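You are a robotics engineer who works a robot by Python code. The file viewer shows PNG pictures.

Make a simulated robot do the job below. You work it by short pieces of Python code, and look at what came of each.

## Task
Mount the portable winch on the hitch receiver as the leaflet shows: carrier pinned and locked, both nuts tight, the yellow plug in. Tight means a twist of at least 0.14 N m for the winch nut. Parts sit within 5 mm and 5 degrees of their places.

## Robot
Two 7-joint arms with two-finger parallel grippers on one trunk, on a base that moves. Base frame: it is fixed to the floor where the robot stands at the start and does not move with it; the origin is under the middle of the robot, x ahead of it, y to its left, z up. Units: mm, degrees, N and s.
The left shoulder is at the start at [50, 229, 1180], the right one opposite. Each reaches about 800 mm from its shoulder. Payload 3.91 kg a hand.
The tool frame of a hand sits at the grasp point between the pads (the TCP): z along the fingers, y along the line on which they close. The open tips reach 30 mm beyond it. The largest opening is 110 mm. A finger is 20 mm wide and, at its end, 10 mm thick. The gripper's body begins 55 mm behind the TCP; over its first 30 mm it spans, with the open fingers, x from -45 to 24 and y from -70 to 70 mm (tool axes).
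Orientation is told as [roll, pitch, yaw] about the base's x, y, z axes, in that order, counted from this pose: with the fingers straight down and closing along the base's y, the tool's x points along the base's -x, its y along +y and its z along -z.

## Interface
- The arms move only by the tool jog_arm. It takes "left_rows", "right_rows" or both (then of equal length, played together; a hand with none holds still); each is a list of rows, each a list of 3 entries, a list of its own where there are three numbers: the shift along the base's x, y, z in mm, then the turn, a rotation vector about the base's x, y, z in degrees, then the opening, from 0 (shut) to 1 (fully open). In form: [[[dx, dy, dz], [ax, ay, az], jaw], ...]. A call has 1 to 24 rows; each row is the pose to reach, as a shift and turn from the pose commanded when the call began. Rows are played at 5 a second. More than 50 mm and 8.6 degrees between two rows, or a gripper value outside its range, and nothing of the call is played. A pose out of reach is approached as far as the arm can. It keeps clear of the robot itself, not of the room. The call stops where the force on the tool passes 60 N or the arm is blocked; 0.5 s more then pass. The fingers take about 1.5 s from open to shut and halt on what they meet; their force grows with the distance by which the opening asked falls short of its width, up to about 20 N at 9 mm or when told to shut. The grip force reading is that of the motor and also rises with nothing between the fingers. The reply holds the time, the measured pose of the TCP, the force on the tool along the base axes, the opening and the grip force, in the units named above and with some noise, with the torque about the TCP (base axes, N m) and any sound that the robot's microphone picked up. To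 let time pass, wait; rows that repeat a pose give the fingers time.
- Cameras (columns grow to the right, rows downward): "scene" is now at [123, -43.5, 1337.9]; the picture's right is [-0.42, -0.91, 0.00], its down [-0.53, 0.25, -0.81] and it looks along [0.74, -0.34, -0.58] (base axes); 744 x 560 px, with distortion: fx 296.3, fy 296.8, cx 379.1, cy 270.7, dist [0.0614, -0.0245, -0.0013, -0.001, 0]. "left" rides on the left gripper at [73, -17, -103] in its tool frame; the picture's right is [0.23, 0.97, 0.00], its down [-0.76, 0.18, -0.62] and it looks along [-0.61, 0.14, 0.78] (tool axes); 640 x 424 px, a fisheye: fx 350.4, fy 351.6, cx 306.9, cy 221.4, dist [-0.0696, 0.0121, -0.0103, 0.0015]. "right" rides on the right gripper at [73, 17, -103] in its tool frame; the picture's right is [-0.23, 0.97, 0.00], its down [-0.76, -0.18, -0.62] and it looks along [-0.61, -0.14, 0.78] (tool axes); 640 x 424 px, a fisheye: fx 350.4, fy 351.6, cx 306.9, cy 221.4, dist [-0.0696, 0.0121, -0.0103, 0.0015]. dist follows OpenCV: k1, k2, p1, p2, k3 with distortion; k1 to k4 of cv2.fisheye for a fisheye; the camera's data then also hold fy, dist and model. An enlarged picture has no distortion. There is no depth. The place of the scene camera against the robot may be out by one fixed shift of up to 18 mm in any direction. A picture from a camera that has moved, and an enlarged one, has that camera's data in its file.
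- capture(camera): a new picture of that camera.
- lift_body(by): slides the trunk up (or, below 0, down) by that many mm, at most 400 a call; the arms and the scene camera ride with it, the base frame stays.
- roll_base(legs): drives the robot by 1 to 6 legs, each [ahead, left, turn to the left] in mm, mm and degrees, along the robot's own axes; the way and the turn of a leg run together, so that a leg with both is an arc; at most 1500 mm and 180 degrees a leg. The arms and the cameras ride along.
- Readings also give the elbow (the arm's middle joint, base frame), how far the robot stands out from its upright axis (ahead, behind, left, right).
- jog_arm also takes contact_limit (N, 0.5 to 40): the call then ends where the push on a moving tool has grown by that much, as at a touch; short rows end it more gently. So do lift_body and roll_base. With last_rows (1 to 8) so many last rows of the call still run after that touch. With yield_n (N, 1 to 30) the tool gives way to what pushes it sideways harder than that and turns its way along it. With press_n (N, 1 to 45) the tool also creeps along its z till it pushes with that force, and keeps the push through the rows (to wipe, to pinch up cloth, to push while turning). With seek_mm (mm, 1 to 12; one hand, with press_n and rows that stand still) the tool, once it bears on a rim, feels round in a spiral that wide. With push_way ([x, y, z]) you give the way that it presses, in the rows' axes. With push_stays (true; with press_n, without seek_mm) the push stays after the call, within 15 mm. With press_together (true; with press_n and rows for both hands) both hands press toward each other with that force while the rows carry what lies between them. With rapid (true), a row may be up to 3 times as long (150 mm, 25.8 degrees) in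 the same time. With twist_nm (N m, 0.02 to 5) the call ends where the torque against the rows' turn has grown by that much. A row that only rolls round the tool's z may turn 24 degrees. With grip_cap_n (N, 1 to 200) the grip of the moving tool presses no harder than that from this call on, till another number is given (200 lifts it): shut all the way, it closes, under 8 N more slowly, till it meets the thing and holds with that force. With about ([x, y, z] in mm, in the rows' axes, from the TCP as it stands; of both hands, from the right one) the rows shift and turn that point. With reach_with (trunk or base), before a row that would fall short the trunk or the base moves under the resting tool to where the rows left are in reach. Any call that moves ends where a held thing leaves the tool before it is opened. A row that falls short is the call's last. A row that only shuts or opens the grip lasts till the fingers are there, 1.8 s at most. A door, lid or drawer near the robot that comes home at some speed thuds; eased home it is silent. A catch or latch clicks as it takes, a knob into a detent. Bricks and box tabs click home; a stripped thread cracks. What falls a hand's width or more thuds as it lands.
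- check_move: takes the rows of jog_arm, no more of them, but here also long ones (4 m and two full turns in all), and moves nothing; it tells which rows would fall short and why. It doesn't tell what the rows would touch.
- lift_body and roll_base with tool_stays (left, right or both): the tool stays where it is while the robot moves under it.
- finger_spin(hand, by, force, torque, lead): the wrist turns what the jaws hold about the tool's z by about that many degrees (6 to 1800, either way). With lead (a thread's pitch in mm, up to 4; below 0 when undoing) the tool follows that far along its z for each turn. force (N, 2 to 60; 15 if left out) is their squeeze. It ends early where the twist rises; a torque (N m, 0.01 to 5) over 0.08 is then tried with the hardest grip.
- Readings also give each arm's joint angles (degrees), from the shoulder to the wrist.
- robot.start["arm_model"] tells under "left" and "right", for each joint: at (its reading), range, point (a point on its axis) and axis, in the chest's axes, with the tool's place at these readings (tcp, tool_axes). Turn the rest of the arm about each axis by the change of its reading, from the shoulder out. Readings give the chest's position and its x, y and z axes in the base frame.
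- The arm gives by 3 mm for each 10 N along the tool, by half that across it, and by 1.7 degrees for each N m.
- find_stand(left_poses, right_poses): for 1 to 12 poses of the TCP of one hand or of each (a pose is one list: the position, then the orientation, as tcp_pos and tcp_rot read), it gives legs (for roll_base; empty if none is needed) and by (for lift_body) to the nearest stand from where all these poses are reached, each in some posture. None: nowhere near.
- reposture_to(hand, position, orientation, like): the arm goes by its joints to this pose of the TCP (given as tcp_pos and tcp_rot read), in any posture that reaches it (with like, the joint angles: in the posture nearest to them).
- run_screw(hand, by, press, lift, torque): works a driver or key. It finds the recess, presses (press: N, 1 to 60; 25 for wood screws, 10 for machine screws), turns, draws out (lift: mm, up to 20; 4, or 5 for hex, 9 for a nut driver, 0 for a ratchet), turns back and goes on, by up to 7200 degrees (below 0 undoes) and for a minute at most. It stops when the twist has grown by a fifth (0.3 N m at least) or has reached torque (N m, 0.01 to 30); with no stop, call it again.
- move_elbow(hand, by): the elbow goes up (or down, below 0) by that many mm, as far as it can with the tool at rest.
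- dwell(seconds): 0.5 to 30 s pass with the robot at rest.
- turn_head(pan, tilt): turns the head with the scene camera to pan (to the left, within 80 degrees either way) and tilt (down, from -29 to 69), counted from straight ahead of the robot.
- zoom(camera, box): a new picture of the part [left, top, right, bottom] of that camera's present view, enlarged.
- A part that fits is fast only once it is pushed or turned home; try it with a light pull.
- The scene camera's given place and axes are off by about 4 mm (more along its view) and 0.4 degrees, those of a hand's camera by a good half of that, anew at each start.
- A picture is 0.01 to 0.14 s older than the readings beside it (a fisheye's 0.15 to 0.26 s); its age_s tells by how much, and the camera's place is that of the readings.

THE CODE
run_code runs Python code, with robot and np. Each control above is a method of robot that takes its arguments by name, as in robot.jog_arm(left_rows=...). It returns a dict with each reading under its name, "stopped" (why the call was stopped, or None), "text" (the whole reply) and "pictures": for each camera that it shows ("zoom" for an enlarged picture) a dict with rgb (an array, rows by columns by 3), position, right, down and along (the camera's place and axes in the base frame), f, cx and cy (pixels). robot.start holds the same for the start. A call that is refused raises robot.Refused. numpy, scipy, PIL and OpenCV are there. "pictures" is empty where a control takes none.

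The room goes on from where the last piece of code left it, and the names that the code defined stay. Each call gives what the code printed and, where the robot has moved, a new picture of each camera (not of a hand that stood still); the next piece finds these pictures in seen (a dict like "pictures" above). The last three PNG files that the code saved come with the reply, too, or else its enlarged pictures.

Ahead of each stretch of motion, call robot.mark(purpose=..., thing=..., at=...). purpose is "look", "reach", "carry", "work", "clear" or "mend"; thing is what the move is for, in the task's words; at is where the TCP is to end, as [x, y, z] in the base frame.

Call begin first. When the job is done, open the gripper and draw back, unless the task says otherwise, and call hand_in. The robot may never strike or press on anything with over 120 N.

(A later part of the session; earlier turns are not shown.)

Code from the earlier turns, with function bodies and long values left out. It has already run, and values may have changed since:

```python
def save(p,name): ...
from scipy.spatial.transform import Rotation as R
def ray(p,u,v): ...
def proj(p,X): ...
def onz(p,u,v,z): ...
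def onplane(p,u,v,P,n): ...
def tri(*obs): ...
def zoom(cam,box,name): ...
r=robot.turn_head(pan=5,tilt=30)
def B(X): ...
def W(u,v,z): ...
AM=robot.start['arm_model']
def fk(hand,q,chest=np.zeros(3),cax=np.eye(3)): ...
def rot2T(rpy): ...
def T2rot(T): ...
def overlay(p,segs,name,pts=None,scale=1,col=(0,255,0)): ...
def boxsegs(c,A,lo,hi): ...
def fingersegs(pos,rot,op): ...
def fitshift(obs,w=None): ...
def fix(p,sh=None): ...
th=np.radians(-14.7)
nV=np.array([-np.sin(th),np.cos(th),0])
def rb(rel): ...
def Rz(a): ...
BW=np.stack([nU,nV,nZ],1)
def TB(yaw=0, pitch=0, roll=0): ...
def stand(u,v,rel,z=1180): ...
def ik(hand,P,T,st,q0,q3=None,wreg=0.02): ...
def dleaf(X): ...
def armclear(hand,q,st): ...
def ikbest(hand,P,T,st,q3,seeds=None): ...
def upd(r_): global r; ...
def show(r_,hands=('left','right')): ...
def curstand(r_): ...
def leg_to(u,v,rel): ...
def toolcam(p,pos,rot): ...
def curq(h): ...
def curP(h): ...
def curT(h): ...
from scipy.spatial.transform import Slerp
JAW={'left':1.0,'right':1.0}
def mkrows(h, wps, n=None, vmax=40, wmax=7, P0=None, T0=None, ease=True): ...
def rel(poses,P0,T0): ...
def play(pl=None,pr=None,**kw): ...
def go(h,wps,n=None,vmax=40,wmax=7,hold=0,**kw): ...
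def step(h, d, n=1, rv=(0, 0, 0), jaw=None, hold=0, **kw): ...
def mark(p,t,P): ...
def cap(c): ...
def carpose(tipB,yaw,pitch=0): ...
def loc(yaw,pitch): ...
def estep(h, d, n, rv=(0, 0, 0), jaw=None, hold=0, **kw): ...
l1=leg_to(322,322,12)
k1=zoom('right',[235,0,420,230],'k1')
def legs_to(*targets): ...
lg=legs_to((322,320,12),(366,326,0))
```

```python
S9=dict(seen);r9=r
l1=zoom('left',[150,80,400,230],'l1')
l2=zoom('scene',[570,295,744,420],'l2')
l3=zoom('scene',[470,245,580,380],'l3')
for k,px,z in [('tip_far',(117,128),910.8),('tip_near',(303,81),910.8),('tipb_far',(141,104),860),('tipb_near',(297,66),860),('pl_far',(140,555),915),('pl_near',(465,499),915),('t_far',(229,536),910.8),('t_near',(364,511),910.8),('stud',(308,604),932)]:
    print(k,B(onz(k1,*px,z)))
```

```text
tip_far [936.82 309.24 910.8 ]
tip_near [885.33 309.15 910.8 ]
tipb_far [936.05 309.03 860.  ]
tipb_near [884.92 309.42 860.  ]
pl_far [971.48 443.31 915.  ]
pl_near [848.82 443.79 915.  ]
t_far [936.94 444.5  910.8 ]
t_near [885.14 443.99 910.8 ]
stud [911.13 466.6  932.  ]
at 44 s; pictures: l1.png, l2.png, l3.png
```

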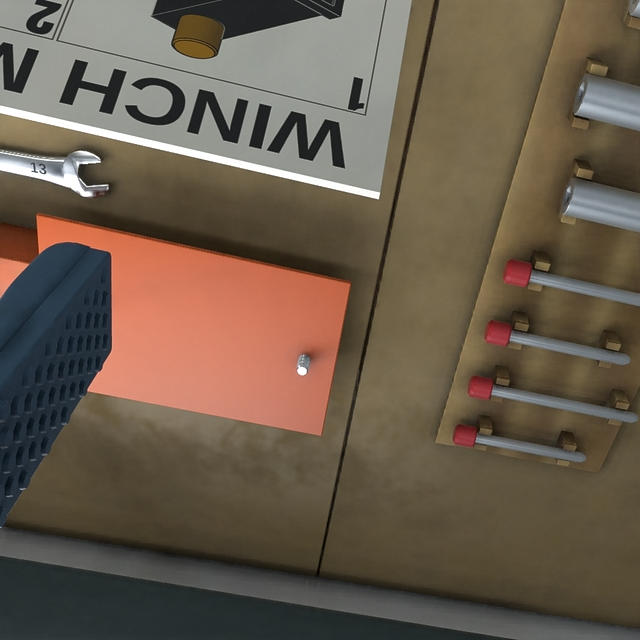

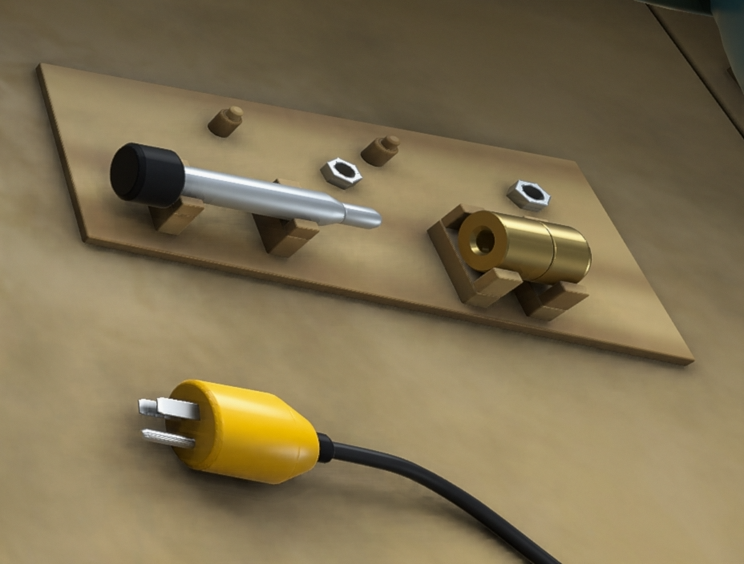

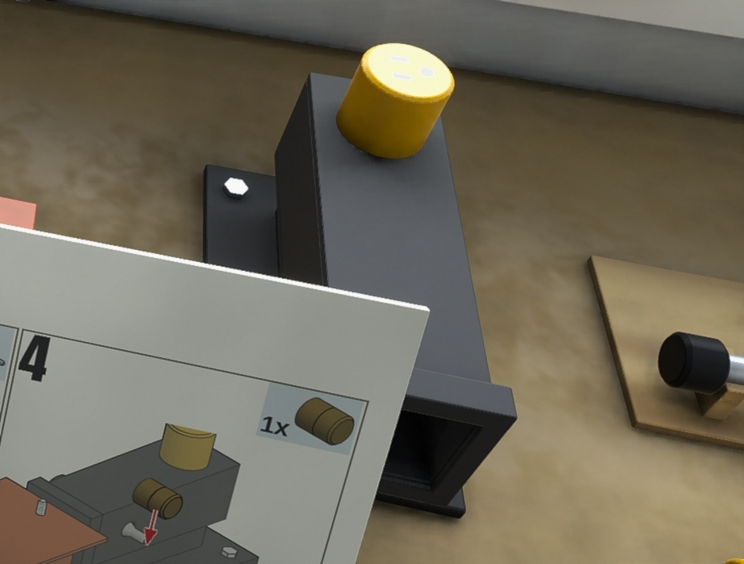

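```python
for z in (915,919):
    print(z,[B(onz(l1,*px,z)).round(1) for px in ((350,283),(321,436),(37,214))],B(onz(l1,302,371,z+17)))
print('pins',B(onz(l1,503,272,890)),B(onz(l1,486,333,890)),B(onz(l1,436,443,862)))
print('leaf',B(onz(l1,381,194,1123)),B(onz(l1,0,106,1123)))
st=curstand(r)
TL=TB(90,-45)   # camera up, fingers toward -v and down
print((BW.T@TL).round(2).T)
Pg=W(911,635+2.8,913-12.7);zt=TL[:,2]
Ph=Pg-zt*95
for like in ([85,45,-105,60,147,-70,75],[85,45,-105,60,-33,70,-105]):
    qh,e=ik('left',Ph,TL,st,np.array(like,float),-105);qg,e_=ik('left',Pg,TL,st,qh,-105)
    print(B(Ph),qh.round(),e,armclear('left',qh,st),qg.round(),e_,armclear('left',qg,st))
    for t in np.linspace(0,1,9):
        q=curq('left')*(1-t)+qh*t;p,T,pts_,_=fk('left',q,*st)
        print('  ',round(t,2),B(p).round(),B(T[:,2]).round(2),armclear('left',q,st),dleaf(p+30*T[:,2]).round())
```

```text
915 [array([850.3, 635.4, 915. ]), array([970.5, 635.3, 915. ]), array([849.2, 445. , 915. ])] [910.07 614.92 932.  ]
919 [array([848.5, 635.3, 919. ]), array([967.7, 635.3, 919. ]), array([847.5, 446.5, 919. ])] [907.71 615.03 936.  ]
pins [831.2 733.1 890. ] [876.31 734.61 890.  ] [993.32 728.65 862.  ]
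leaf [ 726.03  636.51 1123.  ] [ 726.2   517.22 1123.  ]
[[-0.   -0.71  0.71]
 [-1.    0.    0.  ]
 [-0.   -0.71 -0.71]]
[911.   704.98 967.48] [  78.   46. -105.   36.  149.  -83.   67.] 0.015603118704771555 ([176, 158, 251], array([ 638.,  765., 1204.])) [  71.   42. -105.   41.  150.  -71.   68.] 0.003975903925584368 ([146, 116, 240], array([ 646.,  746., 1174.]))
   0.0 [ 716.  644. 1280.] [ 0. -0. -1.] ([315, 316, 293], array([ 528.,  835., 1333.])) [128.]
   0.12 [ 744.  546. 1299.] [-0.14 -0.63 -0.77] ([305, 294, 282], array([ 547.,  828., 1327.])) [154.]
   0.25 [ 816.  502. 1367.] [-0.02 -0.98 -0.21] ([292, 270, 289], array([ 566.,  821., 1318.])) [254.]
   0.38 [ 936.  544. 1408.] [ 0.4  -0.89  0.23] ([277, 246, 284], array([ 583.,  813., 1305.])) [366.]
   0.5 [1051.  646. 1357.] [ 0.84 -0.48  0.24] ([260, 224, 269], array([ 599.,  804., 1290.])) [423.]
   0.62 [1097.  744. 1223.] [ 0.98 -0.1  -0.18] ([240, 203, 260], array([ 613.,  795., 1272.])) [421.]
   0.75 [1060.  783. 1074.] [ 0.73 -0.03 -0.68] ([220, 186, 257], array([ 624.,  786., 1251.])) [387.]
   0.88 [981. 757. 980.] [ 0.32 -0.31 -0.9 ] ([198, 171, 261], array([ 633.,  776., 1229.])) [329.]
   1.0 [911. 705. 967.] [ 0.   -0.71 -0.71] ([176, 158, 251], array([ 638.,  765., 1204.])) [249.]
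[911.   704.98 967.48] [  78.   46. -105.   36.  -31.   83. -113.] 0.015458119808605212 ([177, 158, 251], array([ 638.,  765., 1204.])) [  71.   42. -105.   41.  -30.   71. -112.] 0.003961105681737676 ([146, 117, 240], array([ 646.,  746., 1174.]))
   0.0 [ 716.  644. 1280.] [ 0. -0. -1.] ([315, 316, 293], array([ 528.,  835., 1333.])) [128.]
   0.12 [ 747.  636. 1258.] [-0.13 -0.15 -0.98] ([305, 294, 271], array([ 547.,  828., 1327.])) [108.]
   0.25 [ 778.  631. 1231.] [-0.22 -0.3  -0.93] ([292, 270, 250], array([ 566.,  821., 1318.])) [92.]
   0.38 [ 810.  631. 1199.] [-0.27 -0.43 -0.86] ([277, 246, 232], array([ 583.,  813., 1305.])) [89.]
   0.5 [ 839.  634. 1161.] [-0.27 -0.54 -0.79] ([260, 224, 219], array([ 599.,  804., 1290.])) [103.]
   0.62 [ 866.  644. 1118.] [-0.24 -0.63 -0.74] ([241, 203, 214], array([ 612.,  795., 1272.])) [132.]
   0.75 [ 887.  658. 1070.] [-0.17 -0.69 -0.7 ] ([220, 186, 219], array([ 624.,  786., 1251.])) [170.]
   0.88 [ 903.  679. 1019.] [-0.09 -0.72 -0.69] ([198, 171, 232], array([ 632.,  776., 1229.])) [211.]
   1.0 [911. 705. 967.] [ 0.   -0.71 -0.71] ([177, 158, 251], array([ 638.,  765., 1204.])) [249.]
at 44 s; pictures: none, as the robot has not moved
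```

```python
st=curstand(r)
GR=(np.array([-48,0,9.]),loc(180,0));GL=(np.array([-326-4.2,0,11.5]),loc(0,40))
P,C=carpose((911,309.2,886.5),-90)
TL=C@GL[1];Pg=P+C@GL[0];Ph=Pg-TL[:,2]*90
qh,e=ik('left',Ph,TL,st,np.array([80,45,-100,50,-33,75,70.]),-100);print(B(Pg),B(Ph),qh.round(),e)
qR=curq('right');qL=qh
def follow(h,P,T,st,q): return ik(h,P,T,st,q,None,0.02)
for z in (1000,950,896):
    qR,e=follow('right',W(911,357,z),TB(90),st,qR);print(z,qR.round(),round(e,1),armclear('right',qR,st))
path=[((364,330,0,1258),(911,309,886.5),-90),((364,330,0,1258),(905,309,1040),-90),((364,330,0,1258),(880,309,1185),-90)]
for st_,tip,yaw in path:
    s_=stand(*st_);P,C=carpose(tip,yaw)
    qR,e=follow('right',P+C@GR[0],C@GR[1],s_,qR);qL,e_=follow('left',P+C@GL[0],C@GL[1],s_,qL)
    print(tip,yaw,'R',qR.round(),round(e,1),armclear('right',qR,s_)[0],'L',qL.round(),round(e_,1),armclear('left',qL,s_)[0])
# after the base move to (130,230,20)
d=Rz(20)@np.array([880-364,309-330,0]);t0=np.array([130+d[0],230+d[1],1185]);print(t0)
s_=stand(130,230,20,1258)
for k in np.linspace(0,1,5):
    tip=t0*(1-k)+np.array([795,115,1185])*k;yaw=-70*(1-k);P,C=carpose(tip,yaw)
    qR,e=follow('right',P+C@GR[0],C@GR[1],s_,qR);qL,e_=follow('left',P+C@GL[0],C@GL[1],s_,qL)
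    print(tip,yaw,'R',qR.round(),round(e,1),armclear('right',qR,s_)[0],'L',qL.round(),round(e_,1),armclear('left',qL,s_)[0],B(P+C@GL[0]).round())
for tip in [(795,115,1060),(795,115,928),(810,152,928),(850,152,928),(948,152,928)]:
    P,C=carpose(tip,0)
    qR,e=follow('right',P+C@GR[0],C@GR[1],s_,qR);qL,e_=follow('left',P+C@GL[0],C@GL[1],s_,qL)
    print(tip,'R',qR.round(),round(e,1),armclear('right',qR,s_)[0],'L',qL.round(),round(e_,1),armclear('left',qL,s_))
```

```text
[911.  639.4 898. ] [911.   697.25 966.94] [  78.   49. -100.   44.  -41.   78.   74.] 0.0017466992468237877
1000 [  90.   -3. -106.   52.  100.  -77.  -36.] 0.0 ([154, 123, 182], array([ 723.,  131., 1252.]))
950 [  85.   -5. -108.   48.   98.  -73.  -38.] 0.0 ([125, 90, 182], array([ 719.,  141., 1223.]))
896 [  78.   -8. -110.   40.   96.  -70.  -41.] 0.0 ([89, 52, 185], array([ 711.,  158., 1189.]))
(911, 309, 886.5) -90 R [  78.   -7. -110.   41.   96.  -69.  -41.] 0.0 [90, 53, 186] L [  71.   43. -100.   46.  -40.   68.   74.] 0.0 [156, 119, 233]
(905, 309, 1040) -90 R [  95.   -0. -104.   58.  102.  -81.  -34.] 0.0 [184, 155, 187] L [  89.   54. -100.   66.  -45.   75.   92.] 0.0 [232, 177, 199]
(880, 309, 1185) -90 R [109.   2. -96.  61. 109. -94. -31.] 0.0 [251, 245, 256] L [104.  59. -96.  73. -46.  87. 106.] 0.0 [273, 249, 249]
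[ 622.06  386.75 1185.  ]
[ 622.06  386.75 1185.  ] -70.0 R [109.   2. -96.  61. 109. -94. -31.] 0.0 [316, 290, 241] L [104.  59. -96.  73. -46.  87. 106.] 0.0 [582, 384, 337] [ 509.  697. 1196.]
[ 665.3   318.81 1185.  ] -52.5 R [109.  16. -96.  72. 107. -95. -51.] 0.0 [326, 278, 227] L [109.  71. -97. 113. -58.  64. 146.] 0.0 [615, 406, 364] [ 464.  581. 1196.]
[ 708.53  250.87 1185.  ] -35.0 R [108.  28. -95.  78. 105. -96. -74.] 0.0 [354, 267, 215] L [ 159.   39. -147.  133.  -43.   23.  172.] 17.9 [615, 437, 394] [ 438.  440. 1196.]
[ 751.77  182.94 1185.  ] -17.5 R [ 108.   38.  -95.   79.  103.  -99. -102.] 0.0 [387, 263, 209] L [ 169.   -2. -124.  134.   87.  -18.  102.] 0.2 [615, 464, 414] [ 437.  282. 1196.]
[ 795.  115. 1185.] -0.0 R [ 108.   46.  -96.   73.  100. -100. -133.] 0.0 [415, 281, 230] L [128. -23. -90.  98.  83. -78. 106.] 2.2 [486, 453, 405] [ 465.  115. 1196.]
(795, 115, 1060) R [  96.   48. -100.   78.   95.  -86. -131.] 0.0 [399, 170, 130] L [  70.  -23.  -90.  102.   33. -105.   93.] 9.1 ([314, 314, 341], array([ 392.,  421., 1165.]))
(795, 115, 928) R [  83.   45. -103.   73.   91.  -71. -132.] 0.0 [365, 101, 101] L [  60.  -23. -107.   90.   23.  -93.   99.] 0.0 ([308, 308, 283], array([ 369.,  413., 1113.]))
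(810, 152, 928) R [  82.   38. -102.   65.   92.  -72. -133.] 0.0 [327, 70, 70] L [  62.  -16. -106.   96.   23.  -91.   98.] 0.0 ([305, 304, 260], array([ 375.,  450., 1117.]))
(850, 152, 928) R [  81.   30. -101.   47.   94.  -74. -143.] 0.0 [291, 93, 96] L [  64.  -17. -104.   89.   25.  -85.   94.] 0.0 ([305, 275, 226], array([ 379.,  449., 1124.]))
(948, 152, 928) R [  78.   13.  -95.    8.   95.  -68. -165.] 39.3 [226, 97, 135] L [  66.  -22. -100.   66.   29.  -71.   82.] 0.0 ([309, 194, 146], array([ 384.,  425., 1140.]))
at 44 s; pictures: none, as the robot has not moved
```

```python
GL=(np.array([-326-3.8,0,12.0]),loc(180,-45))
P,C=carpose((911,309.2,886.5),-90)
TL=C@GL[1];Pg=P+C@GL[0];Ph=Pg-TL[:,2]*90
qh,e=ik('left',Ph,TL,st,np.array([80,45,-100,50,-33,75,-110.]),-95);print(B(Pg),B(Ph),qh.round(),e)
def simcarry(B2,qR,qL):
    for st_,tip,yaw in path:
        s_=stand(*st_);P,C=carpose(tip,yaw)
        qR,e=follow('right',P+C@GR[0],C@GR[1],s_,qR);qL,e_=follow('left',P+C@GL[0],C@GL[1],s_,qL)
        print(tip,yaw,'R',qR.round(),round(e,1),armclear('right',qR,s_)[0],'L',qL.round(),round(e_,1),armclear('left',qL,s_)[0])
    d=Rz(B2[2])@np.array([880-364,309-330,0]);t0=np.array([B2[0]+d[0],B2[1]+d[1],1185])
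    s_=stand(*B2,1258)
    for k in np.linspace(0,1,7):
        tip=t0*(1-k)+np.array([795,115,1185])*k;yaw=(-90+B2[2])*(1-k);P,C=carpose(tip,yaw)
        qR,e=follow('right',P+C@GR[0],C@GR[1],s_,qR);qL,e_=follow('left',P+C@GL[0],C@GL[1],s_,qL)
        print(tip.round(),round(yaw),'R',qR.round(),round(e,1),armclear('right',qR,s_)[0],'L',qL.round(),round(e_,1),armclear('left',qL,s_)[0],B(fk('left',qL,*s_)[2][5]).round())
    for tip in [(795,115,1060),(795,115,928),(810,152,928),(850,152,928),(948,152,928)]:
        P,C=carpose(tip,0)
        qR,e=follow('right',P+C@GR[0],C@GR[1],s_,qR);qL,e_=follow('left',P+C@GL[0],C@GL[1],s_,qL)
        print(tip,'R',qR.round(),round(e,1),armclear('right',qR,s_)[0],'L',qL.round(),round(e_,1),armclear('left',qL,s_))
simcarry((130,230,20),curq('right'),qh)
print()
simcarry((130,120,30),curq('right'),qh)
```

```text
[911.  639.  898.5] [911.   702.64 962.14] [  74.   46.  -95.   36.  -39.   84. -111.] 0.00826379024072027
(911, 309, 886.5) -90 R [  78.   -7. -110.   41.   96.  -69.  -41.] 0.0 [90, 53, 186] L [  67.   41.  -95.   41.  -38.   73. -109.] 0.0 [147, 118, 241]
(905, 309, 1040) -90 R [  95.   -0. -104.   58.  102.  -81.  -34.] 0.0 [184, 155, 187] L [ 84.  54. -95.  63. -43.  77. -91.] 0.0 [227, 175, 202]
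(880, 309, 1185) -90 R [109.   2. -96.  61. 109. -94. -31.] 0.0 [251, 245, 256] L [100.  60. -91.  72. -44.  87. -76.] 0.0 [269, 244, 247]
[ 622.  387. 1185.] -70 R [109.   2. -96.  61. 109. -94. -31.] 0.0 [316, 290, 241] L [100.  60. -91.  72. -44.  87. -76.] 0.0 [578, 385, 339] [ 463.  823. 1331.]
[ 651.  341. 1185.] -58 R [109.  11. -96.  69. 108. -94. -44.] 0.0 [320, 282, 231] L [102.  71. -92. 101. -50.  69. -52.] 0.0 [615, 396, 352] [ 407.  737. 1331.]
[ 680.  296. 1185.] -47 R [108.  20. -96.  75. 107. -95. -58.] 0.0 [334, 274, 223] L [106.  73. -93. 124. -66.  55. -19.] 0.0 [615, 423, 381] [ 361.  634. 1331.]
[ 709.  251. 1185.] -35 R [108.  28. -95.  78. 105. -96. -74.] 0.0 [353, 267, 215] L [108.  61. -91. 140. -94.  52.  30.] 0.0 [598, 452, 405] [ 328.  517. 1331.]
[ 737.  206. 1185.] -23 R [108.  35. -95.  79. 104. -98. -92.] 0.0 [376, 263, 210] L [ 111.   32.  -88.  142. -113.   69.   77.] 0.0 [501, 467, 416] [ 311.  390. 1331.]
[ 766.  160. 1185.] -12 R [ 108.   41.  -95.   78.  102.  -99. -112.] 0.0 [398, 266, 212] L [ 115.    1.  -88.  127. -113.   83.  101.] 0.0 [451, 451, 414] [ 312.  254. 1331.]
[ 795.  115. 1185.] 0 R [ 108.   46.  -96.   73.  100. -100. -133.] 0.0 [414, 281, 230] L [ 126.  -23.  -90.  101. -104.   81.  109.] 4.6 [477, 455, 407] [ 332.  122. 1333.]
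(795, 115, 1060) R [  96.   48.  -99.   78.   95.  -86. -131.] 0.0 [399, 170, 130] L [  63.  -23.  -90.  103. -159.  108.   88.] 8.7 ([309, 309, 344], array([ 379.,  416., 1133.]))
(795, 115, 928) R [  83.   45. -103.   73.   90.  -71. -132.] 0.0 [365, 101, 101] L [  58.  -23. -109.   91. -164.   94.   99.] 0.0 ([308, 308, 286], array([ 364.,  413., 1104.]))
(810, 152, 928) R [  82.   38. -102.   65.   92.  -72. -133.] 0.0 [327, 70, 70] L [  60.  -16. -108.   96. -164.   92.   99.] 0.0 ([304, 304, 263], array([ 370.,  450., 1108.]))
(850, 152, 928) R [  81.   30. -100.   47.   94.  -74. -143.] 0.0 [291, 93, 96] L [  62.  -16. -105.   90. -162.   86.   95.] 0.0 ([305, 279, 230], array([ 375.,  450., 1116.]))
(948, 152, 928) R [  78.   13.  -95.    8.   95.  -68. -165.] 39.3 [226, 97, 135] L [  65.  -21. -101.   68. -157.   71.   85.] 0.0 ([307, 199, 149], array([ 381.,  428., 1133.]))

(911, 309, 886.5) -90 R [  78.   -7. -110.   41.   96.  -69.  -41.] 0.0 [90, 53, 186] L [  67.   41.  -95.   41.  -38.   73. -109.] 0.0 [147, 118, 241]
(905, 309, 1040) -90 R [  95.   -0. -104.   58.  102.  -81.  -34.] 0.0 [184, 155, 187] L [ 84.  54. -95.  63. -43.  77. -91.] 0.0 [227, 175, 202]
(880, 309, 1185) -90 R [109.   2. -96.  61. 109. -94. -31.] 0.0 [251, 245, 256] L [100.  60. -91.  72. -44.  87. -76.] 0.0 [269, 244, 247]
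[ 587.  360. 1185.] -60 R [109.   2. -96.  61. 109. -94. -31.] 0.0 [322, 304, 265] L [100.  60. -91.  72. -44.  87. -76.] 0.0 [646, 446, 402] [ 355.  762. 1331.]
[ 622.  319. 1185.] -50 R [109.  11. -96.  69. 108. -94. -42.] 0.0 [327, 291, 249] L [102.  69. -92.  98. -49.  70. -54.] 0.0 [649, 457, 415] [ 324.  675. 1331.]
[ 657.  278. 1185.] -40 R [109.  20. -96.  75. 107. -95. -55.] 0.0 [341, 280, 234] L [105.  72. -93. 119. -61.  56. -27.] 0.0 [649, 475, 430] [ 301.  577. 1331.]
[ 691.  237. 1185.] -30 R [109.  28. -96.  79. 105. -96. -69.] 0.0 [361, 271, 222] L [109.  64. -94. 135. -85.  50.  14.] 0.0 [649, 486, 437] [ 289.  470. 1331.]
[ 726.  197. 1185.] -20 R [108.  35. -96.  81. 104. -98. -85.] 0.0 [384, 265, 213] L [ 109.   43.  -90.  141. -108.   60.   59.] 0.0 [602, 485, 434] [ 290.  355. 1331.]
[ 760.  156. 1185.] -10 R [ 108.   42.  -96.   80.  102.  -99. -102.] 0.0 [407, 267, 214] L [ 113.   14.  -89.  134. -115.   74.   89.] 0.0 [522, 473, 421] [ 303.  237. 1331.]
[ 795.  115. 1185.] 0 R [ 108.   47.  -96.   76.  100. -100. -120.] 0.0 [426, 281, 230] L [ 116.  -11.  -88.  115. -113.   83.  102.] 0.0 [481, 457, 409] [ 331.  115. 1331.]
(795, 115, 1060) R [  97.   49. -100.   81.   95.  -86. -119.] 0.0 [412, 170, 130] L [ 105.  -17. -106.  116. -130.   79.  114.] 0.0 ([425, 397, 349], array([ 358.,  388., 1330.]))
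(795, 115, 928) R [  83.   46. -104.   76.   90.  -71. -120.] 0.0 [378, 101, 101] L [  88.  -23. -125.  106. -148.   76.  122.] 0.0 ([371, 335, 286], array([ 368.,  365., 1238.]))
(810, 152, 928) R [  83.   38. -103.   66.   92.  -72. -122.] 0.0 [338, 70, 70] L [  91.  -17. -126.  108. -150.   72.  121.] 0.0 ([379, 315, 263], array([ 365.,  396., 1249.]))
(850, 152, 928) R [  81.   32. -101.   51.   94.  -73. -132.] 0.0 [309, 96, 96] L [  91.  -17. -126.  100. -147.   66.  117.] 0.0 ([380, 281, 230], array([ 365.,  395., 1251.]))
(948, 152, 928) R [  78.   15.  -96.    8.   97.  -70. -157.] 32.4 [240, 116, 148] L [  89.  -21. -125.   77. -139.   51.  102.] 0.0 ([373, 199, 149], array([ 367.,  374., 1240.]))
at 44 s; pictures: none, as the robot has not moved
```

```python
CMD={h:(curP(h),curT(h)) for h in ('left','right')}
def play(pl=None,pr=None,ref='cmd',**kw):
    seq={h:list(p) for h,p in (('left',pl),('right',pr)) if p}
    n=max(len(p) for p in seq.values())
    for h in seq: seq[h]+=[seq[h][-1]]*(n-len(seq[h]))
    k=int(np.ceil(n/24));m=int(np.ceil(n/k))
    for i in range(0,n,m):
        a={h+'_rows':rel(seq[h][i:i+m],*CMD[h]) for h in seq}
        upd(robot.jog_arm(**a,**kw))
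        for h in seq:
            last=seq[h][i:i+m][-1];JAW[h]=last[2]
            CMD[h]=(curP(h),curT(h)) if r['stopped'] else (last[0],last[1])
        if r['stopped']: break
    return r
def plan(h,wps,n=None,vmax=40,wmax=7,hold=0):
    p=mkrows(h,wps,n,vmax,wmax,P0=CMD[h][0],T0=CMD[h][1]);return p+[p[-1]]*hold
def go(h,wps,n=None,vmax=40,wmax=7,hold=0,**kw):
    return play(**{'pl' if h=='left' else 'pr':plan(h,wps,n,vmax,wmax,hold)},**kw)
def sync(*hs):
    for h in hs or ('left','right'): CMD[h]=(curP(h),curT(h))
def lin(h,d,n=1,rv=(0,0,0),jaw=None,hold=0):
    P0,T0=CMD[h];j=JAW[h] if jaw is None else jaw;d=BW@np.array(d,float);rv=np.radians(BW@np.array(rv,float))
    p=[(P0+d*(i+1)/n,R.from_rotvec(rv*(i+1)/n).as_matrix()@T0,j) for i in range(n)];return p+[p[-1]]*hold
def step(h,d,n=1,rv=(0,0,0),jaw=None,hold=0,**kw):
    return play(**{'pl' if h=='left' else 'pr':lin(h,d,n,rv,jaw,hold)},**kw)
def repost(h,P,T,like):
    upd(robot.reposture_to(hand=h,position=[float(x) for x in P],orientation=[float(x) for x in T2rot(T)],like=[float(x) for x in like]))
    CMD[h]=(np.array(P,float),T) if not r['stopped'] else (curP(h),curT(h));return r
def check(pl=None,pr=None):
    a={h+'_rows':rel(p,*CMD[h]) for h,p in (('left',pl),('right',pr)) if p}
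    return robot.check_move(**a)['text']
pl=plan('left',[(W(835,680,1175),Slerp([0,1],R.from_matrix([curT('left'),TL]))(0.5).as_matrix(),0.85),(Ph,TL,0.68)],vmax=38)
print(len(pl),check(pl=pl))
play(pl=pl);show(r,('left',))
mark('reach','carrier',W(911,357,896))
qh,e=ik('right',W(911,357,965),TB(90),curstand(r),curq('right'),-128);print(qh.round(),e)
repost('right',W(911,357,965),TB(90),qh);show(r)
```

```text
18 every row is in reach
stopped: None t 48.2
left B [909.83 701.64 962.1 ] rot [ 0.1 45.1 90. ] F [-1.43 -0.48 -0.2 ] M [ 0.03 -0.02  0.03] open 75.6 gf 0.0 q [  74.   46.  -96.   36.  -38.   84. -111.] elb [ 635.  765. 1193.] [172, 153, 251]
base [ 364.16  329.7  1258.1 ] -0.10000000000000142 head [15.0, 44.9]
[  95.   -9. -128.   50.  121.  -65.  -41.] 0.004098324722330754
stopped: None t 49.4
left B [909.91 701.35 962.2 ] rot [ 0.  45.  89.7] F [0.61 0.06 1.  ] M [ 0.03  0.01 -0.01] open 75.6 gf 0.0 q [  74.   46.  -97.   36.  -37.   83. -112.] elb [ 637.  761. 1196.] [173, 154, 251]
right B [909.4  356.12 964.9 ] rot [ 0.1 -0.2 90.1] F [-0.51  0.38  0.5 ] M [-0.01  0.01 -0.02] open 74.4 gf 0.0 q [  92.   -7. -122.   50.  114.  -67.  -39.] elb [ 718.  152. 1260.] [155, 119, 182]
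base [ 364.08  329.58 1261.2 ] -0.10000000000000142 head [15.0, 44.9]
at 49 s; pictures: scene, right, left
```

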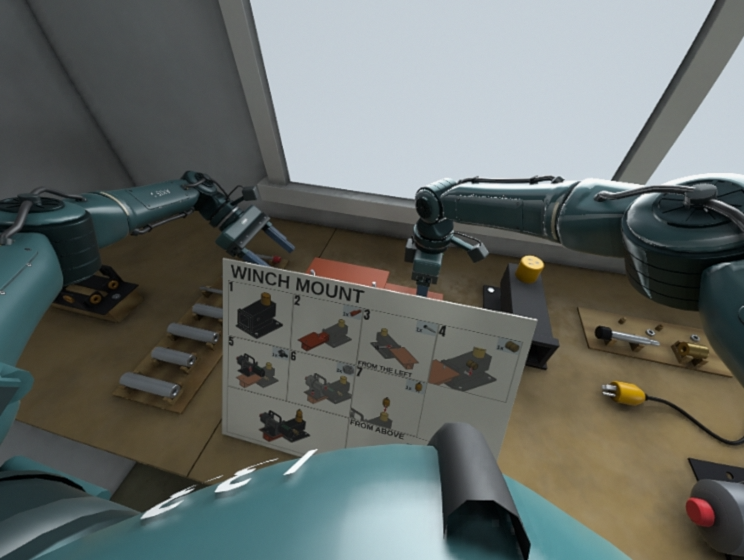

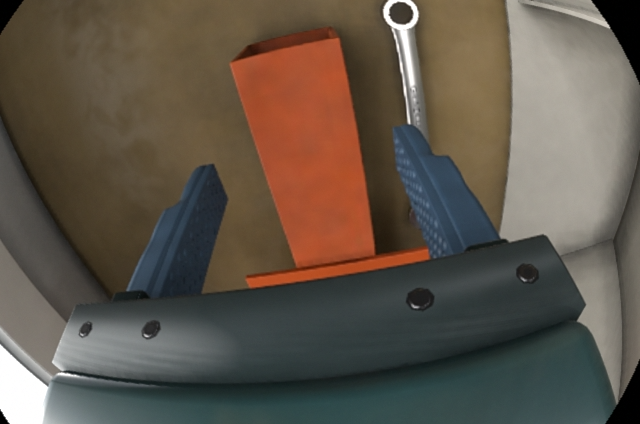

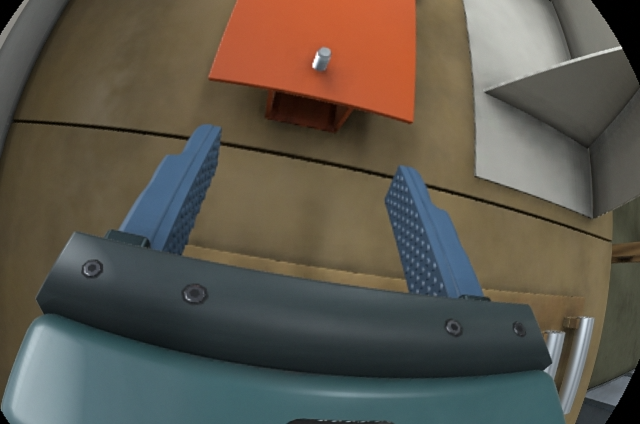

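```python
S10=dict(seen)
m1=zoom('left',[200,20,430,190],'m1');m2=zoom('right',[215,10,440,290],'m2')
overlay(m1,fingersegs(curP('left'),r['left_tcp_rot'],r['left_opening']),'m1o.png')
```

```text
at 49 s; pictures: m1.png, m2.png, m1o.png
```

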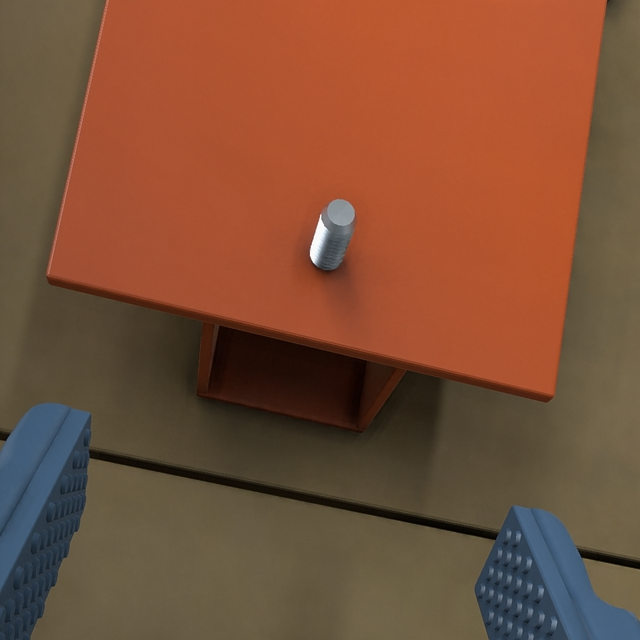

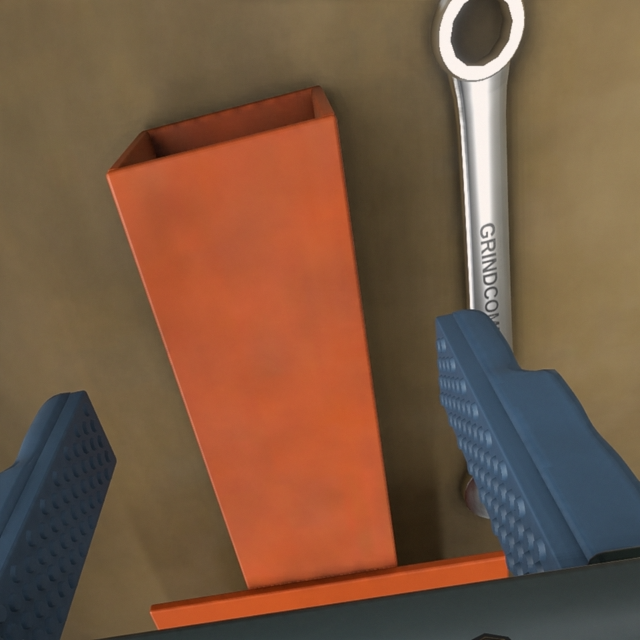

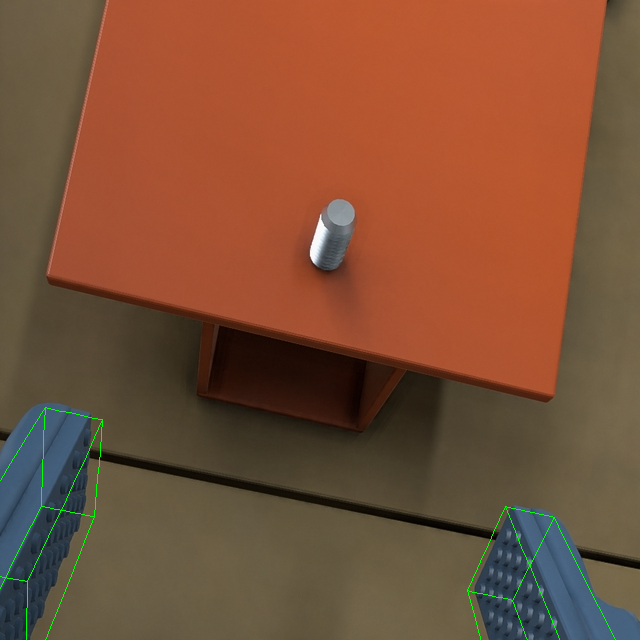

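```python
for k,a,b in [('pl_far',(47,276),(321,436)),('pl_near',(555,396),(350,283)),('stud',(340,213),(302,371))]:
    X,e=tri((m1,*a),(l1,*b));print(k,B(X),e,B(onz(m1,*a,916)))
print('bottom',B(onz(m1,196,396,861)),B(onz(m1,362,432,861)))
print('under edge',B(onplane(m1,49,283,W(0,636.5,0),nV)),B(onplane(m1,548,402,W(0,636.5,0),nV)),'stud base',B(onz(m1,327,256,916)))
for k,a,b in [('tip_far',(106,175),(117,128)),('tip_near',(337,115),(303,81)),('b_far',(144,130),(141,104)),('b_near',(320,85),(297,66)),('pl_far',(151,606),(140,555))]:
    X,e=tri((m2,*a),(k1,*b));print(k,B(X),e,B(onz(m2,*a,912 if k[0]=='t' else 861 if k[0]=='b' else 912)))
print(B(onz(m2,247,588,912)),B(onz(m2,398,565,912)))
```

```text
pl_far [968.15 634.79 919.49] [0.82 0.82] [969.65 632.3  916.  ]
pl_near [850.18 634.27 916.96] [1.27 1.27] [850.27 632.57 916.  ]
stud [909.87 614.27 933.89] [1.05 1.05] [908.48 600.58 916.  ]
bottom [935.37 629.12 861.  ] [884.9  629.02 861.  ]
under edge [967.66 636.5  921.3 ] [853.61 636.5  920.01] stud base [909.84 611.85 916.  ]
tip_far [937.3  310.21 905.68] [0.65 0.65] [935.22 309.71 912.  ]
tip_near [885.45 307.49 927.45] [0.45 0.45] [884.06 309.77 912.  ]
b_far [937.73 310.76 844.43] [0.8 0.8] [934.   309.38 861.  ]
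b_near [885.17 308.04 877.24] [0.24 0.24] [884.18 309.91 861.  ]
pl_far [973.85 448.16 907.45] [0.06 0.06] [971.54 443.57 912.  ]
[936.48 442.46 912.  ] [884.87 443.26 912.  ]
at 49 s; pictures: none, as the robot has not moved
```

```python
PgL=W(910.5,637,898.3);PgR=W(911,358,896)
mark('reach','carrier',PgL)
pl=plan('left',[(PgL+(-TL[:,2])*45,TL,0.66),(PgL,TL,0.64)],n=8);pr=plan('right',[(PgR,TB(90),0.64)],n=8)
play(pl,pr);show(r)
```

```text
stopped: None t 51.4
left B [909.96 636.54 896.7 ] rot [ 0.2 45.  89.9] F [-0.25  0.97 -0.8 ] M [-0.    0.04  0.03] open 70.6 gf 0.0 q [  68.   42.  -96.   41.  -37.   73. -110.] elb [ 643.  748. 1161.] [146, 117, 241]
right B [910.9  358.28 896.  ] rot [ 0.2 -0.2 90.1] F [-0.14  1.31 -1.2 ] M [0.01 0.01 0.05] open 70.8 gf 0.2 q [  82.  -10. -121.   40.  108.  -66.  -43.] elb [ 712.  165. 1203.] [96, 62, 186]
base [ 364.16  329.7  1257.  ] -0.10000000000000142 head [15.0, 44.9]
at 51 s; pictures: scene, right, left
```

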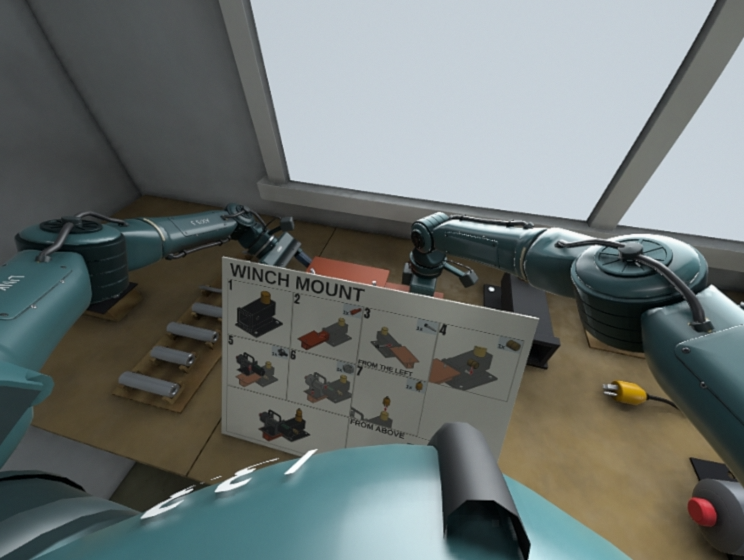

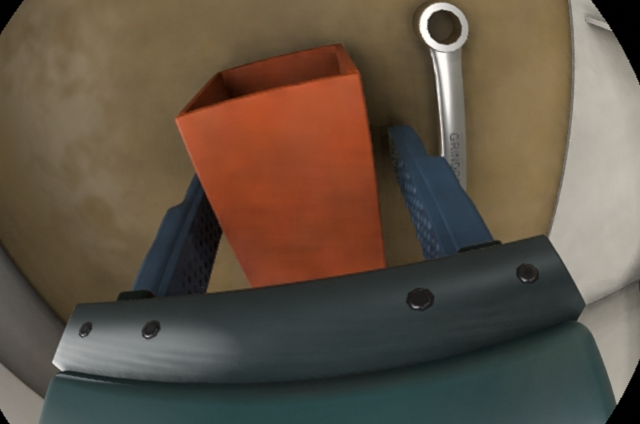

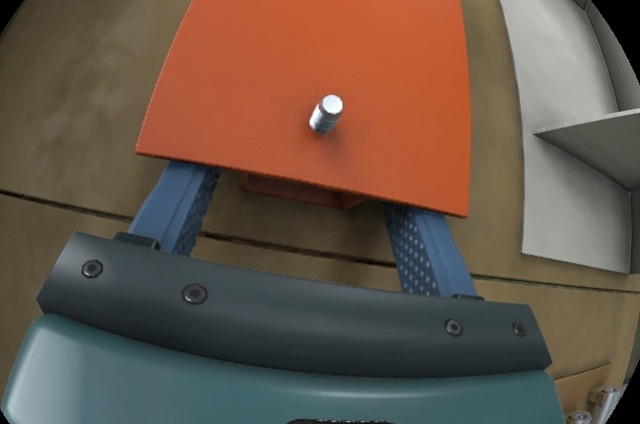

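```python
play(lin('left',(0,0,0),jaw=0.0),lin('right',(0,0,0),jaw=0.0));show(r)
P,C=carpose((910.5,309.8,886.5),-90)
GR=(C.T@(CMD['right'][0]-P),C.T@CMD['right'][1]);GL=(C.T@(CMD['left'][0]-P),C.T@CMD['left'][1]);print(GR[0],GL[0])
lo,hi=np.array(AM['left']['range']).T
def fastik(h,P,T,st,q):
    q=q.copy()
    for _ in range(25):
        p,Tq,pts_,ax=fk(h,q,*st)
        e=np.r_[P-p,R.from_matrix(T@Tq.T).as_rotvec()*200]
        if np.linalg.norm(e)<0.3: break
        J=np.vstack([np.cross(ax,p-pts_).T,ax.T*200])
        dq=np.degrees(J.T@np.linalg.solve(J@J.T+100*np.eye(6),e));q+=dq*min(1,15/np.abs(dq).max())
    return q,np.linalg.norm(e)
def margin(q):
    m=np.minimum(q-lo,hi-q);m[3]=min(hi[3]-q[3],q[3]-20);return min(m.min(),abs(q[5])-15)
def simcarry(B2,verbose=False,zc=1185):
    qR,qL=curq('right'),curq('left');worst=1e9
    seq=[((364,330,0,1258),(910-30*k,309.8,886.5+(zc-886.5)*k),-90) for k in np.linspace(0,1,5)]
    d=Rz(B2[2])@np.array([880-364,309-330,0]);t0=np.array([B2[0]+d[0],B2[1]+d[1],zc])
    seq+=[((*B2,1258),t0*(1-k)+np.array([795,110,zc])*k,(-90+B2[2])*(1-k)) for k in np.linspace(0,1,7)]
    seq+=[((*B2,1258),t,0) for t in [(795,110,1100),(795,110,1010),(795,110,928),(810,152,928),(850,152,928),(900,152,928),(948,152,928)]]
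    for st_,tip,yaw in seq:
        s_=stand(*st_);P,C=carpose(tip,yaw)
        e=0
        if tip[0]<=850 or yaw==-90: qR,e=fastik('right',P+C@GR[0],C@GR[1],s_,qR)
        qL,e_=fastik('left',P+C@GL[0],C@GL[1],s_,qL)
        m=min(margin(qR),margin(qL))-e-e_
        if st_[0]!=364: worst=min(worst,m)
        if verbose:
            wl=s_[1]@(fk('left',qL,*s_)[2][5]-s_[0])
            print(np.round(tip),round(yaw),'R',qR.round(),armclear('right',qR,s_)[0],'L',qL.round(),armclear('left',qL,s_)[0],round(m),wl.round())
    return worst
res=[]
for rl in (30,45,60):
    for uu in (130,180,230):
        for vv in (-150,-80,0,80):
            res.append((round(simcarry((uu,vv,rl))),uu,vv,rl))
print(sorted(res,reverse=True)[:12])
```

```text
stopped: None t 52.5
left B [910.7  637.26 898.2 ] rot [ 0.  45.  89.9] F [2.99 1.61 0.5 ] M [ 0.01  0.14 -0.09] open 51.0 gf 20.2 q [  68.   42.  -96.   41.  -37.   72. -110.] elb [ 643.  748. 1161.] [147, 118, 241]
right B [911.14 358.13 895.8 ] rot [-0.  -0.2 90.1] F [-1.4  -0.57  0.9 ] M [-0.07 -0.01 -0.02] open 50.8 gf 20.0 q [  82.  -10. -121.   40.  108.  -65.  -42.] elb [ 712.  165. 1203.] [97, 63, 185]
base [ 364.16  329.7  1257.1 ] -0.10000000000000142 head [15.0, 44.9]
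[-48.2   0.5   9.5] [-327.2    0.    11.8]
[(1, 180, 0, 45), (0, 130, 80, 30), (-1, 230, -150, 60), (-2, 180, 0, 30), (-2, 180, -80, 60), (-2, 130, 0, 45), (-2, 130, -80, 45), (-3, 230, 0, 45), (-3, 180, -80, 45), (-3, 180, -150, 60), (-4, 230, -80, 60), (-6, 180, 80, 30)]
at 53 s; pictures: scene, right, left
```

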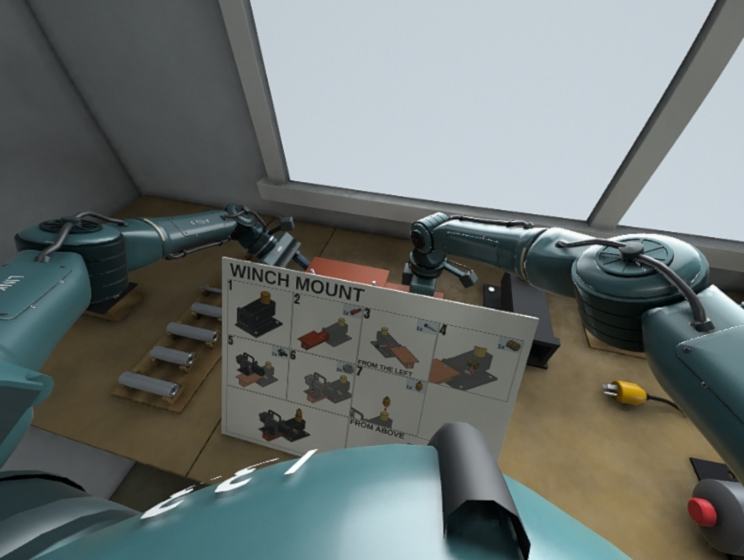

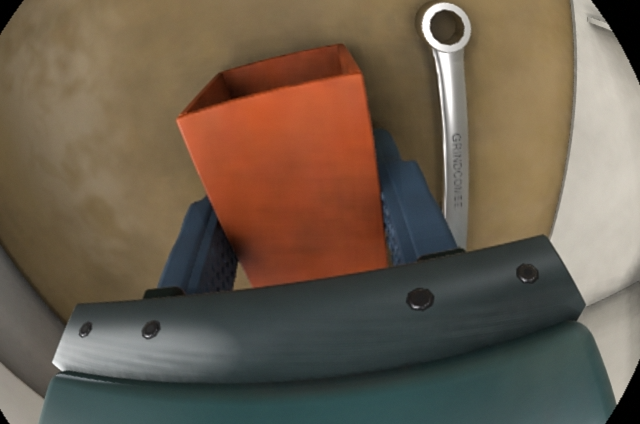

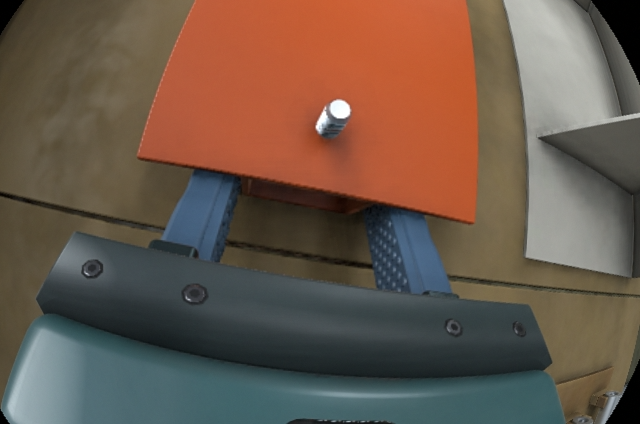

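```python
S11=dict(seen);r11=r
for B2 in [(180,0,45),(130,80,30),(230,-150,60)]:
    print(B2);simcarry(B2,True)
```

```text
185.] -22 R [ 119.   30. -109.   87.  115.  -88.  -61.] [382, 279, 229] L [ 114.   64. -101.  129.  -72.   47.   -4.] [654, 519, 468] 14 [338. 237.  73.]
[ 717.  190. 1185.] -15 R [ 119.   39. -109.   90.  112.  -90.  -73.] [407, 269, 216] L [ 120.   49. -103.  138.  -96.   43.   38.] [654, 502, 450] 6 [283. 155.  73.]
[ 756.  150. 1185.] -8 R [ 120.   48. -110.   92.  110.  -93.  -86.] [432, 270, 216] L [ 122.   26.  -99.  138. -111.   53.   75.] [653, 478, 425] 6 [232.  65.  73.]
[ 795.  110. 1185.] 0 R [ 121.   55. -111.   91.  107.  -95. -101.] [452, 283, 233] L [ 124.    3.  -94.  128. -112.   64.   95.] [581, 459, 408] 16 [186. -31.  73.]
[ 795  110 1100] 0 R [ 113.   57. -114.   95.  102.  -85. -100.] [442, 206, 161] L [ 116.   -3. -106.  130. -130.   64.  107.] [526, 418, 367] 14 [186. -31. -12.]
[ 795  110 1010] 0 R [ 104.   56. -118.   95.   97.  -73.  -99.] [423, 137, 110] L [ 105.  -10. -119.  126. -147.   66.  115.] [465, 375, 324] 13 [ 186.  -31. -102.]
[795 110 928] 0 R [  95.   53. -121.   91.   93.  -63.  -99.] [394, 105, 105] L [  94.  -14. -131.  119. -160.   66.  121.] [419, 336, 286] 4 [ 186.  -31. -184.]
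[810 152 928] 0 R [  92.   45. -119.   80.   97.  -64. -102.] [352, 70, 70] L [  96.   -8. -133.  118. -163.   59.  120.] [440, 313, 261] 1 [ 227.  -12. -184.]
[850 152 928] 0 R [  90.   43. -117.   69.  100.  -65. -111.] [339, 95, 95] L [  97.  -11. -132.  109. -159.   53.  117.] [436, 279, 227] 5 [ 255.  -40. -184.]
[900 152 928] 0 R [  90.   43. -117.   69.  100.  -65. -111.] [339, 95, 95] L [  97.  -15. -131.   98. -153.   45.  112.] [427, 237, 186] 8 [ 290.  -75. -184.]
[948 152 928] 0 R [  90.   43. -117.   69.  100.  -65. -111.] [339, 95, 95] L [  97.  -19. -132.   86. -146.   38.  107.] [416, 197, 147] 3 [ 324. -109. -184.]
(130, 80, 30)
[910. 310. 886.] -90 R [  82.   -9. -121.   41.  108.  -65.  -42.] [99, 65, 185] L [  68.   42.  -96.   41.  -37.   72. -109.] [149, 119, 240] 14 [ 546.  441. -225.]
[902. 310. 961.] -90 R [  93.   -4. -119.   55.  110.  -69.  -36.] [159, 119, 174] L [ 77.  51. -98.  58. -40.  71. -99.] [202, 148, 205] 19 [ 538.  441. -151.]
[ 895.  310. 1036.] -90 R [ 101.   -1. -115.   61.  113.  -74.  -34.] [207, 169, 176] L [ 86.  56. -98.  67. -42.  74. -91.] [236, 175, 192] 21 [531. 441. -76.]
[ 888.  310. 1110.] -90 R [ 109.    0. -112.   63.  117.  -81.  -33.] [244, 218, 207] L [ 94.  59. -97.  71. -42.  80. -83.] [258, 209, 208] 23 [523. 441.  -1.]
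[ 880.  310. 1185.] -90 R [ 115.    0. -108.   60.  120.  -88.  -34.] [271, 264, 257] L [102.  59. -95.  72. -42.  86. -76.] [272, 246, 246] 23 [516. 441.  73.]
[ 587.  320. 1185.] -60 R [ 115.    0. -108.   61.  120.  -88.  -34.] [365, 310, 265] L [102.  59. -95.  72. -42.  86. -76.] [649, 435, 394] 23 [516. 441.  73.]
[ 622.  285. 1185.] -50 R [ 115.    8. -108.   67.  118.  -88.  -45.] [373, 296, 249] L [105.  69. -96.  97. -47.  70. -56.] [649, 454, 413] 27 [448. 386.  73.]
[ 657.  250. 1185.] -40 R [ 116.   16. -108.   72.  116.  -89.  -58.] [385, 284, 234] L [110.  72. -98. 117. -59.  56. -30.] [649, 474, 428] 26 [383. 318.  73.]
[ 691.  215. 1185.] -30 R [ 115.   23. -108.   75.  114.  -90.  -72.] [401, 274, 222] L [ 116.   65. -102.  132.  -80.   47.    9.] [649, 484, 435] 11 [323. 236.  73.]
[ 726.  180. 1185.] -20 R [ 115.   30. -108.   76.  112.  -91.  -87.] [418, 267, 214] L [ 120.   46. -102.  140. -105.   50.   56.] [646, 483, 432] 4 [269. 142.  73.]
[ 760.  145. 1185.] -10 R [ 115.   35. -108.   75.  110.  -93. -103.] [435, 270, 217] L [ 122.   20.  -97.  135. -113.   64.   88.] [571, 471, 419] 9 [225.  38.  73.]
[ 795.  110. 1185.] 0 R [ 114.   40. -108.   72.  108.  -94. -120.] [448, 283, 233] L [ 124.   -4.  -93.  119. -110.   74.  103.] [524, 459, 408] 18 [191. -76.  73.]
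[ 795  110 1100] 0 R [ 107.   42. -110.   77.  104.  -85. -118.] [434, 206, 161] L [ 117.  -10. -105.  121. -123.   72.  114.] [480, 418, 367] 12 [191. -75. -12.]
[ 795  110 1010] 0 R [  98.   41. -113.   76.  100.  -75. -118.] [410, 137, 110] L [ 108.  -17. -118.  118. -137.   71.  124.] [432, 375, 324] 5 [ 191.  -75. -102.]
[795 110 928] 0 R [  89.   39. -115.   71.   98.  -66. -119.] [382, 105, 105] L [  97.  -23. -130.  110. -147.   69.  131.] [392, 336, 286] 0 [ 191.  -76. -184.]
[810 152 928] 0 R [  87.   30. -113.   60.  101.  -68. -122.] [337, 70, 70] L [  99.  -17. -133.  112. -151.   65.  130.] [402, 313, 261] 6 [ 225.  -47. -184.]
[850 152 928] 0 R [  84.   24. -111.   42.  104.  -71. -133.] [306, 95, 95] L [ 100.  -17. -133.  104. -148.   58.  126.] [403, 279, 227] 6 [ 260.  -67. -184.]
[900 152 928] 0 R [  84.   24. -111.   42.  104.  -71. -133.] [306, 95, 95] L [  99.  -19. -134.   93. -144.   50.  120.] [400, 237, 186] 4 [ 303.  -92. -184.]
[948 152 928] 0 R [  84.   24. -111.   42.  104.  -71. -133.] [306, 95, 95] L [  98.  -22. -135.   81. -138.   43.  113.] [393, 197, 147] 1 [ 345. -116. -184.]
(230, -150, 60)
[910. 310. 886.] -90 R [  82.   -9. -121.   41.  108.  -65.  -42.] [99, 65, 185] L [  68.   42.  -96.   41.  -37.   72. -109.] [149, 119, 240] 14 [ 546.  441. -225.]
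[902. 310. 961.] -90 R [  93.   -4. -119.   55.  110.  -69.  -36.] [159, 119, 174] L [ 77.  51. -98.  58. -40.  71. -99.] [202, 148, 205] 19 [ 538.  441. -151.]
[ 895.  310. 1036.] -90 R [ 101.   -1. -115.   61.  113.  -74.  -34.] [207, 169, 176] L [ 86.  56. -98.  67. -42.  74. -91.] [236, 175, 192] 21 [531. 441. -76.]
[ 888.  310. 1110.] -90 R [ 109.    0. -112.   63.  117.  -81.  -33.] [244, 218, 207] L [ 94.  59. -97.  71. -42.  80. -83.] [258, 209, 208] 23 [523. 441.  -1.]
[ 880.  310. 1185.] -90 R [ 115.    0. -108.   60.  120.  -88.  -34.] [271, 264, 257] L [102.  59. -95.  72. -42.  86. -76.] [272, 246, 246] 23 [516. 441.  73.]
[ 506.  286. 1185.] -30 R [ 115.    0. -108.   61.  120.  -88.  -34.] [352, 334, 336] L [102.  59. -95.  72. -42.  86. -76.] [683, 644, 596] 23 [516. 441.  73.]
[ 554.  257. 1185.] -25 R [ 117.   11. -108.   72.  119.  -87.  -39.] [359, 319, 301] L [104.  64. -96.  91. -45.  73. -62.] [683, 619, 569] 28 [474. 382.  73.]
[ 602.  228. 1185.] -20 R [ 118.   20. -109.   80.  117.  -87.  -46.] [373, 304, 269] L [106.  65. -97. 106. -51.  62. -46.] [683, 590, 539] 28 [433. 321.  73.]
[ 651.  198. 1185.] -15 R [ 119.   30. -110.   86.  115.  -88.  -54.] [394, 289, 242] L [ 110.   61. -100.  117.  -60.   51.  -25.] [683, 559, 507] 27 [392. 256.  73.]
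[ 699.  169. 1185.] -10 R [ 120.   38. -111.   89.  113.  -89.  -63.] [418, 276, 225] L [ 116.   53. -104.  126.  -74.   42.    1.] [683, 525, 472] 18 [353. 187.  73.]
[ 747.  139. 1185.] -5 R [ 121.   46. -111.   91.  111.  -92.  -74.] [443, 273, 221] L [ 122.   39. -107.  129.  -92.   37.   33.] [683, 489, 436] 14 [314. 115.  73.]
[ 795.  110. 1185.] 0 R [ 122.   53. -112.   90.  108.  -94.  -87.] [464, 283, 233] L [ 124.   22. -104.  128. -106.   41.   62.] [677, 459, 408] 16 [277.  40.  73.]
[ 795  110 1100] 0 R [ 114.   55. -116.   94.  103.  -84.  -85.] [452, 206, 161] L [ 112.   19. -111.  130. -130.   42.   75.] [644, 418, 367] 14 [277.  40. -12.]
[ 795  110 1010] 0 R [ 105.   54. -120.   94.   98.  -72.  -84.] [430, 137, 110] L [  96.   17. -118.  126. -150.   45.   80.] [589, 375, 324] 14 [ 277.   40. -102.]
[795 110 928] 0 R [  95.   51. -122.   89.   94.  -62.  -83.] [398, 105, 105] L [  83.   16. -122.  118. -165.   44.   81.] [550, 336, 286] -1 [ 277.   40. -184.]
[810 152 928] 0 R [  93.   44. -120.   77.   99.  -63.  -89.] [359, 70, 70] L [  87.   17. -123.  112. -161.   35.   79.] [563, 313, 261] 3 [ 321.   48. -184.]
[850 152 928] 0 R [  91.   43. -119.   68.  102.  -65.  -98.] [354, 95, 95] L [  87.   10. -123.  104. -156.   33.   78.] [535, 279, 227] 8 [ 341.   14. -184.]
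[900 152 928] 0 R [  91.   43. -119.   68.  102.  -65.  -98.] [354, 95, 95] L [  88.    2. -123.   93. -149.   28.   76.] [502, 237, 186] 13 [ 366.  -29. -184.]
[948 152 928] 0 R [  91.   43. -119.   68.  102.  -65.  -98.] [354, 95, 95] L [  90.   -7. -126.   81. -140.   22.   73.] [471, 197, 147] 7 [ 390.  -71. -184.]
at 53 s; pictures: none, as the robot has not moved
```

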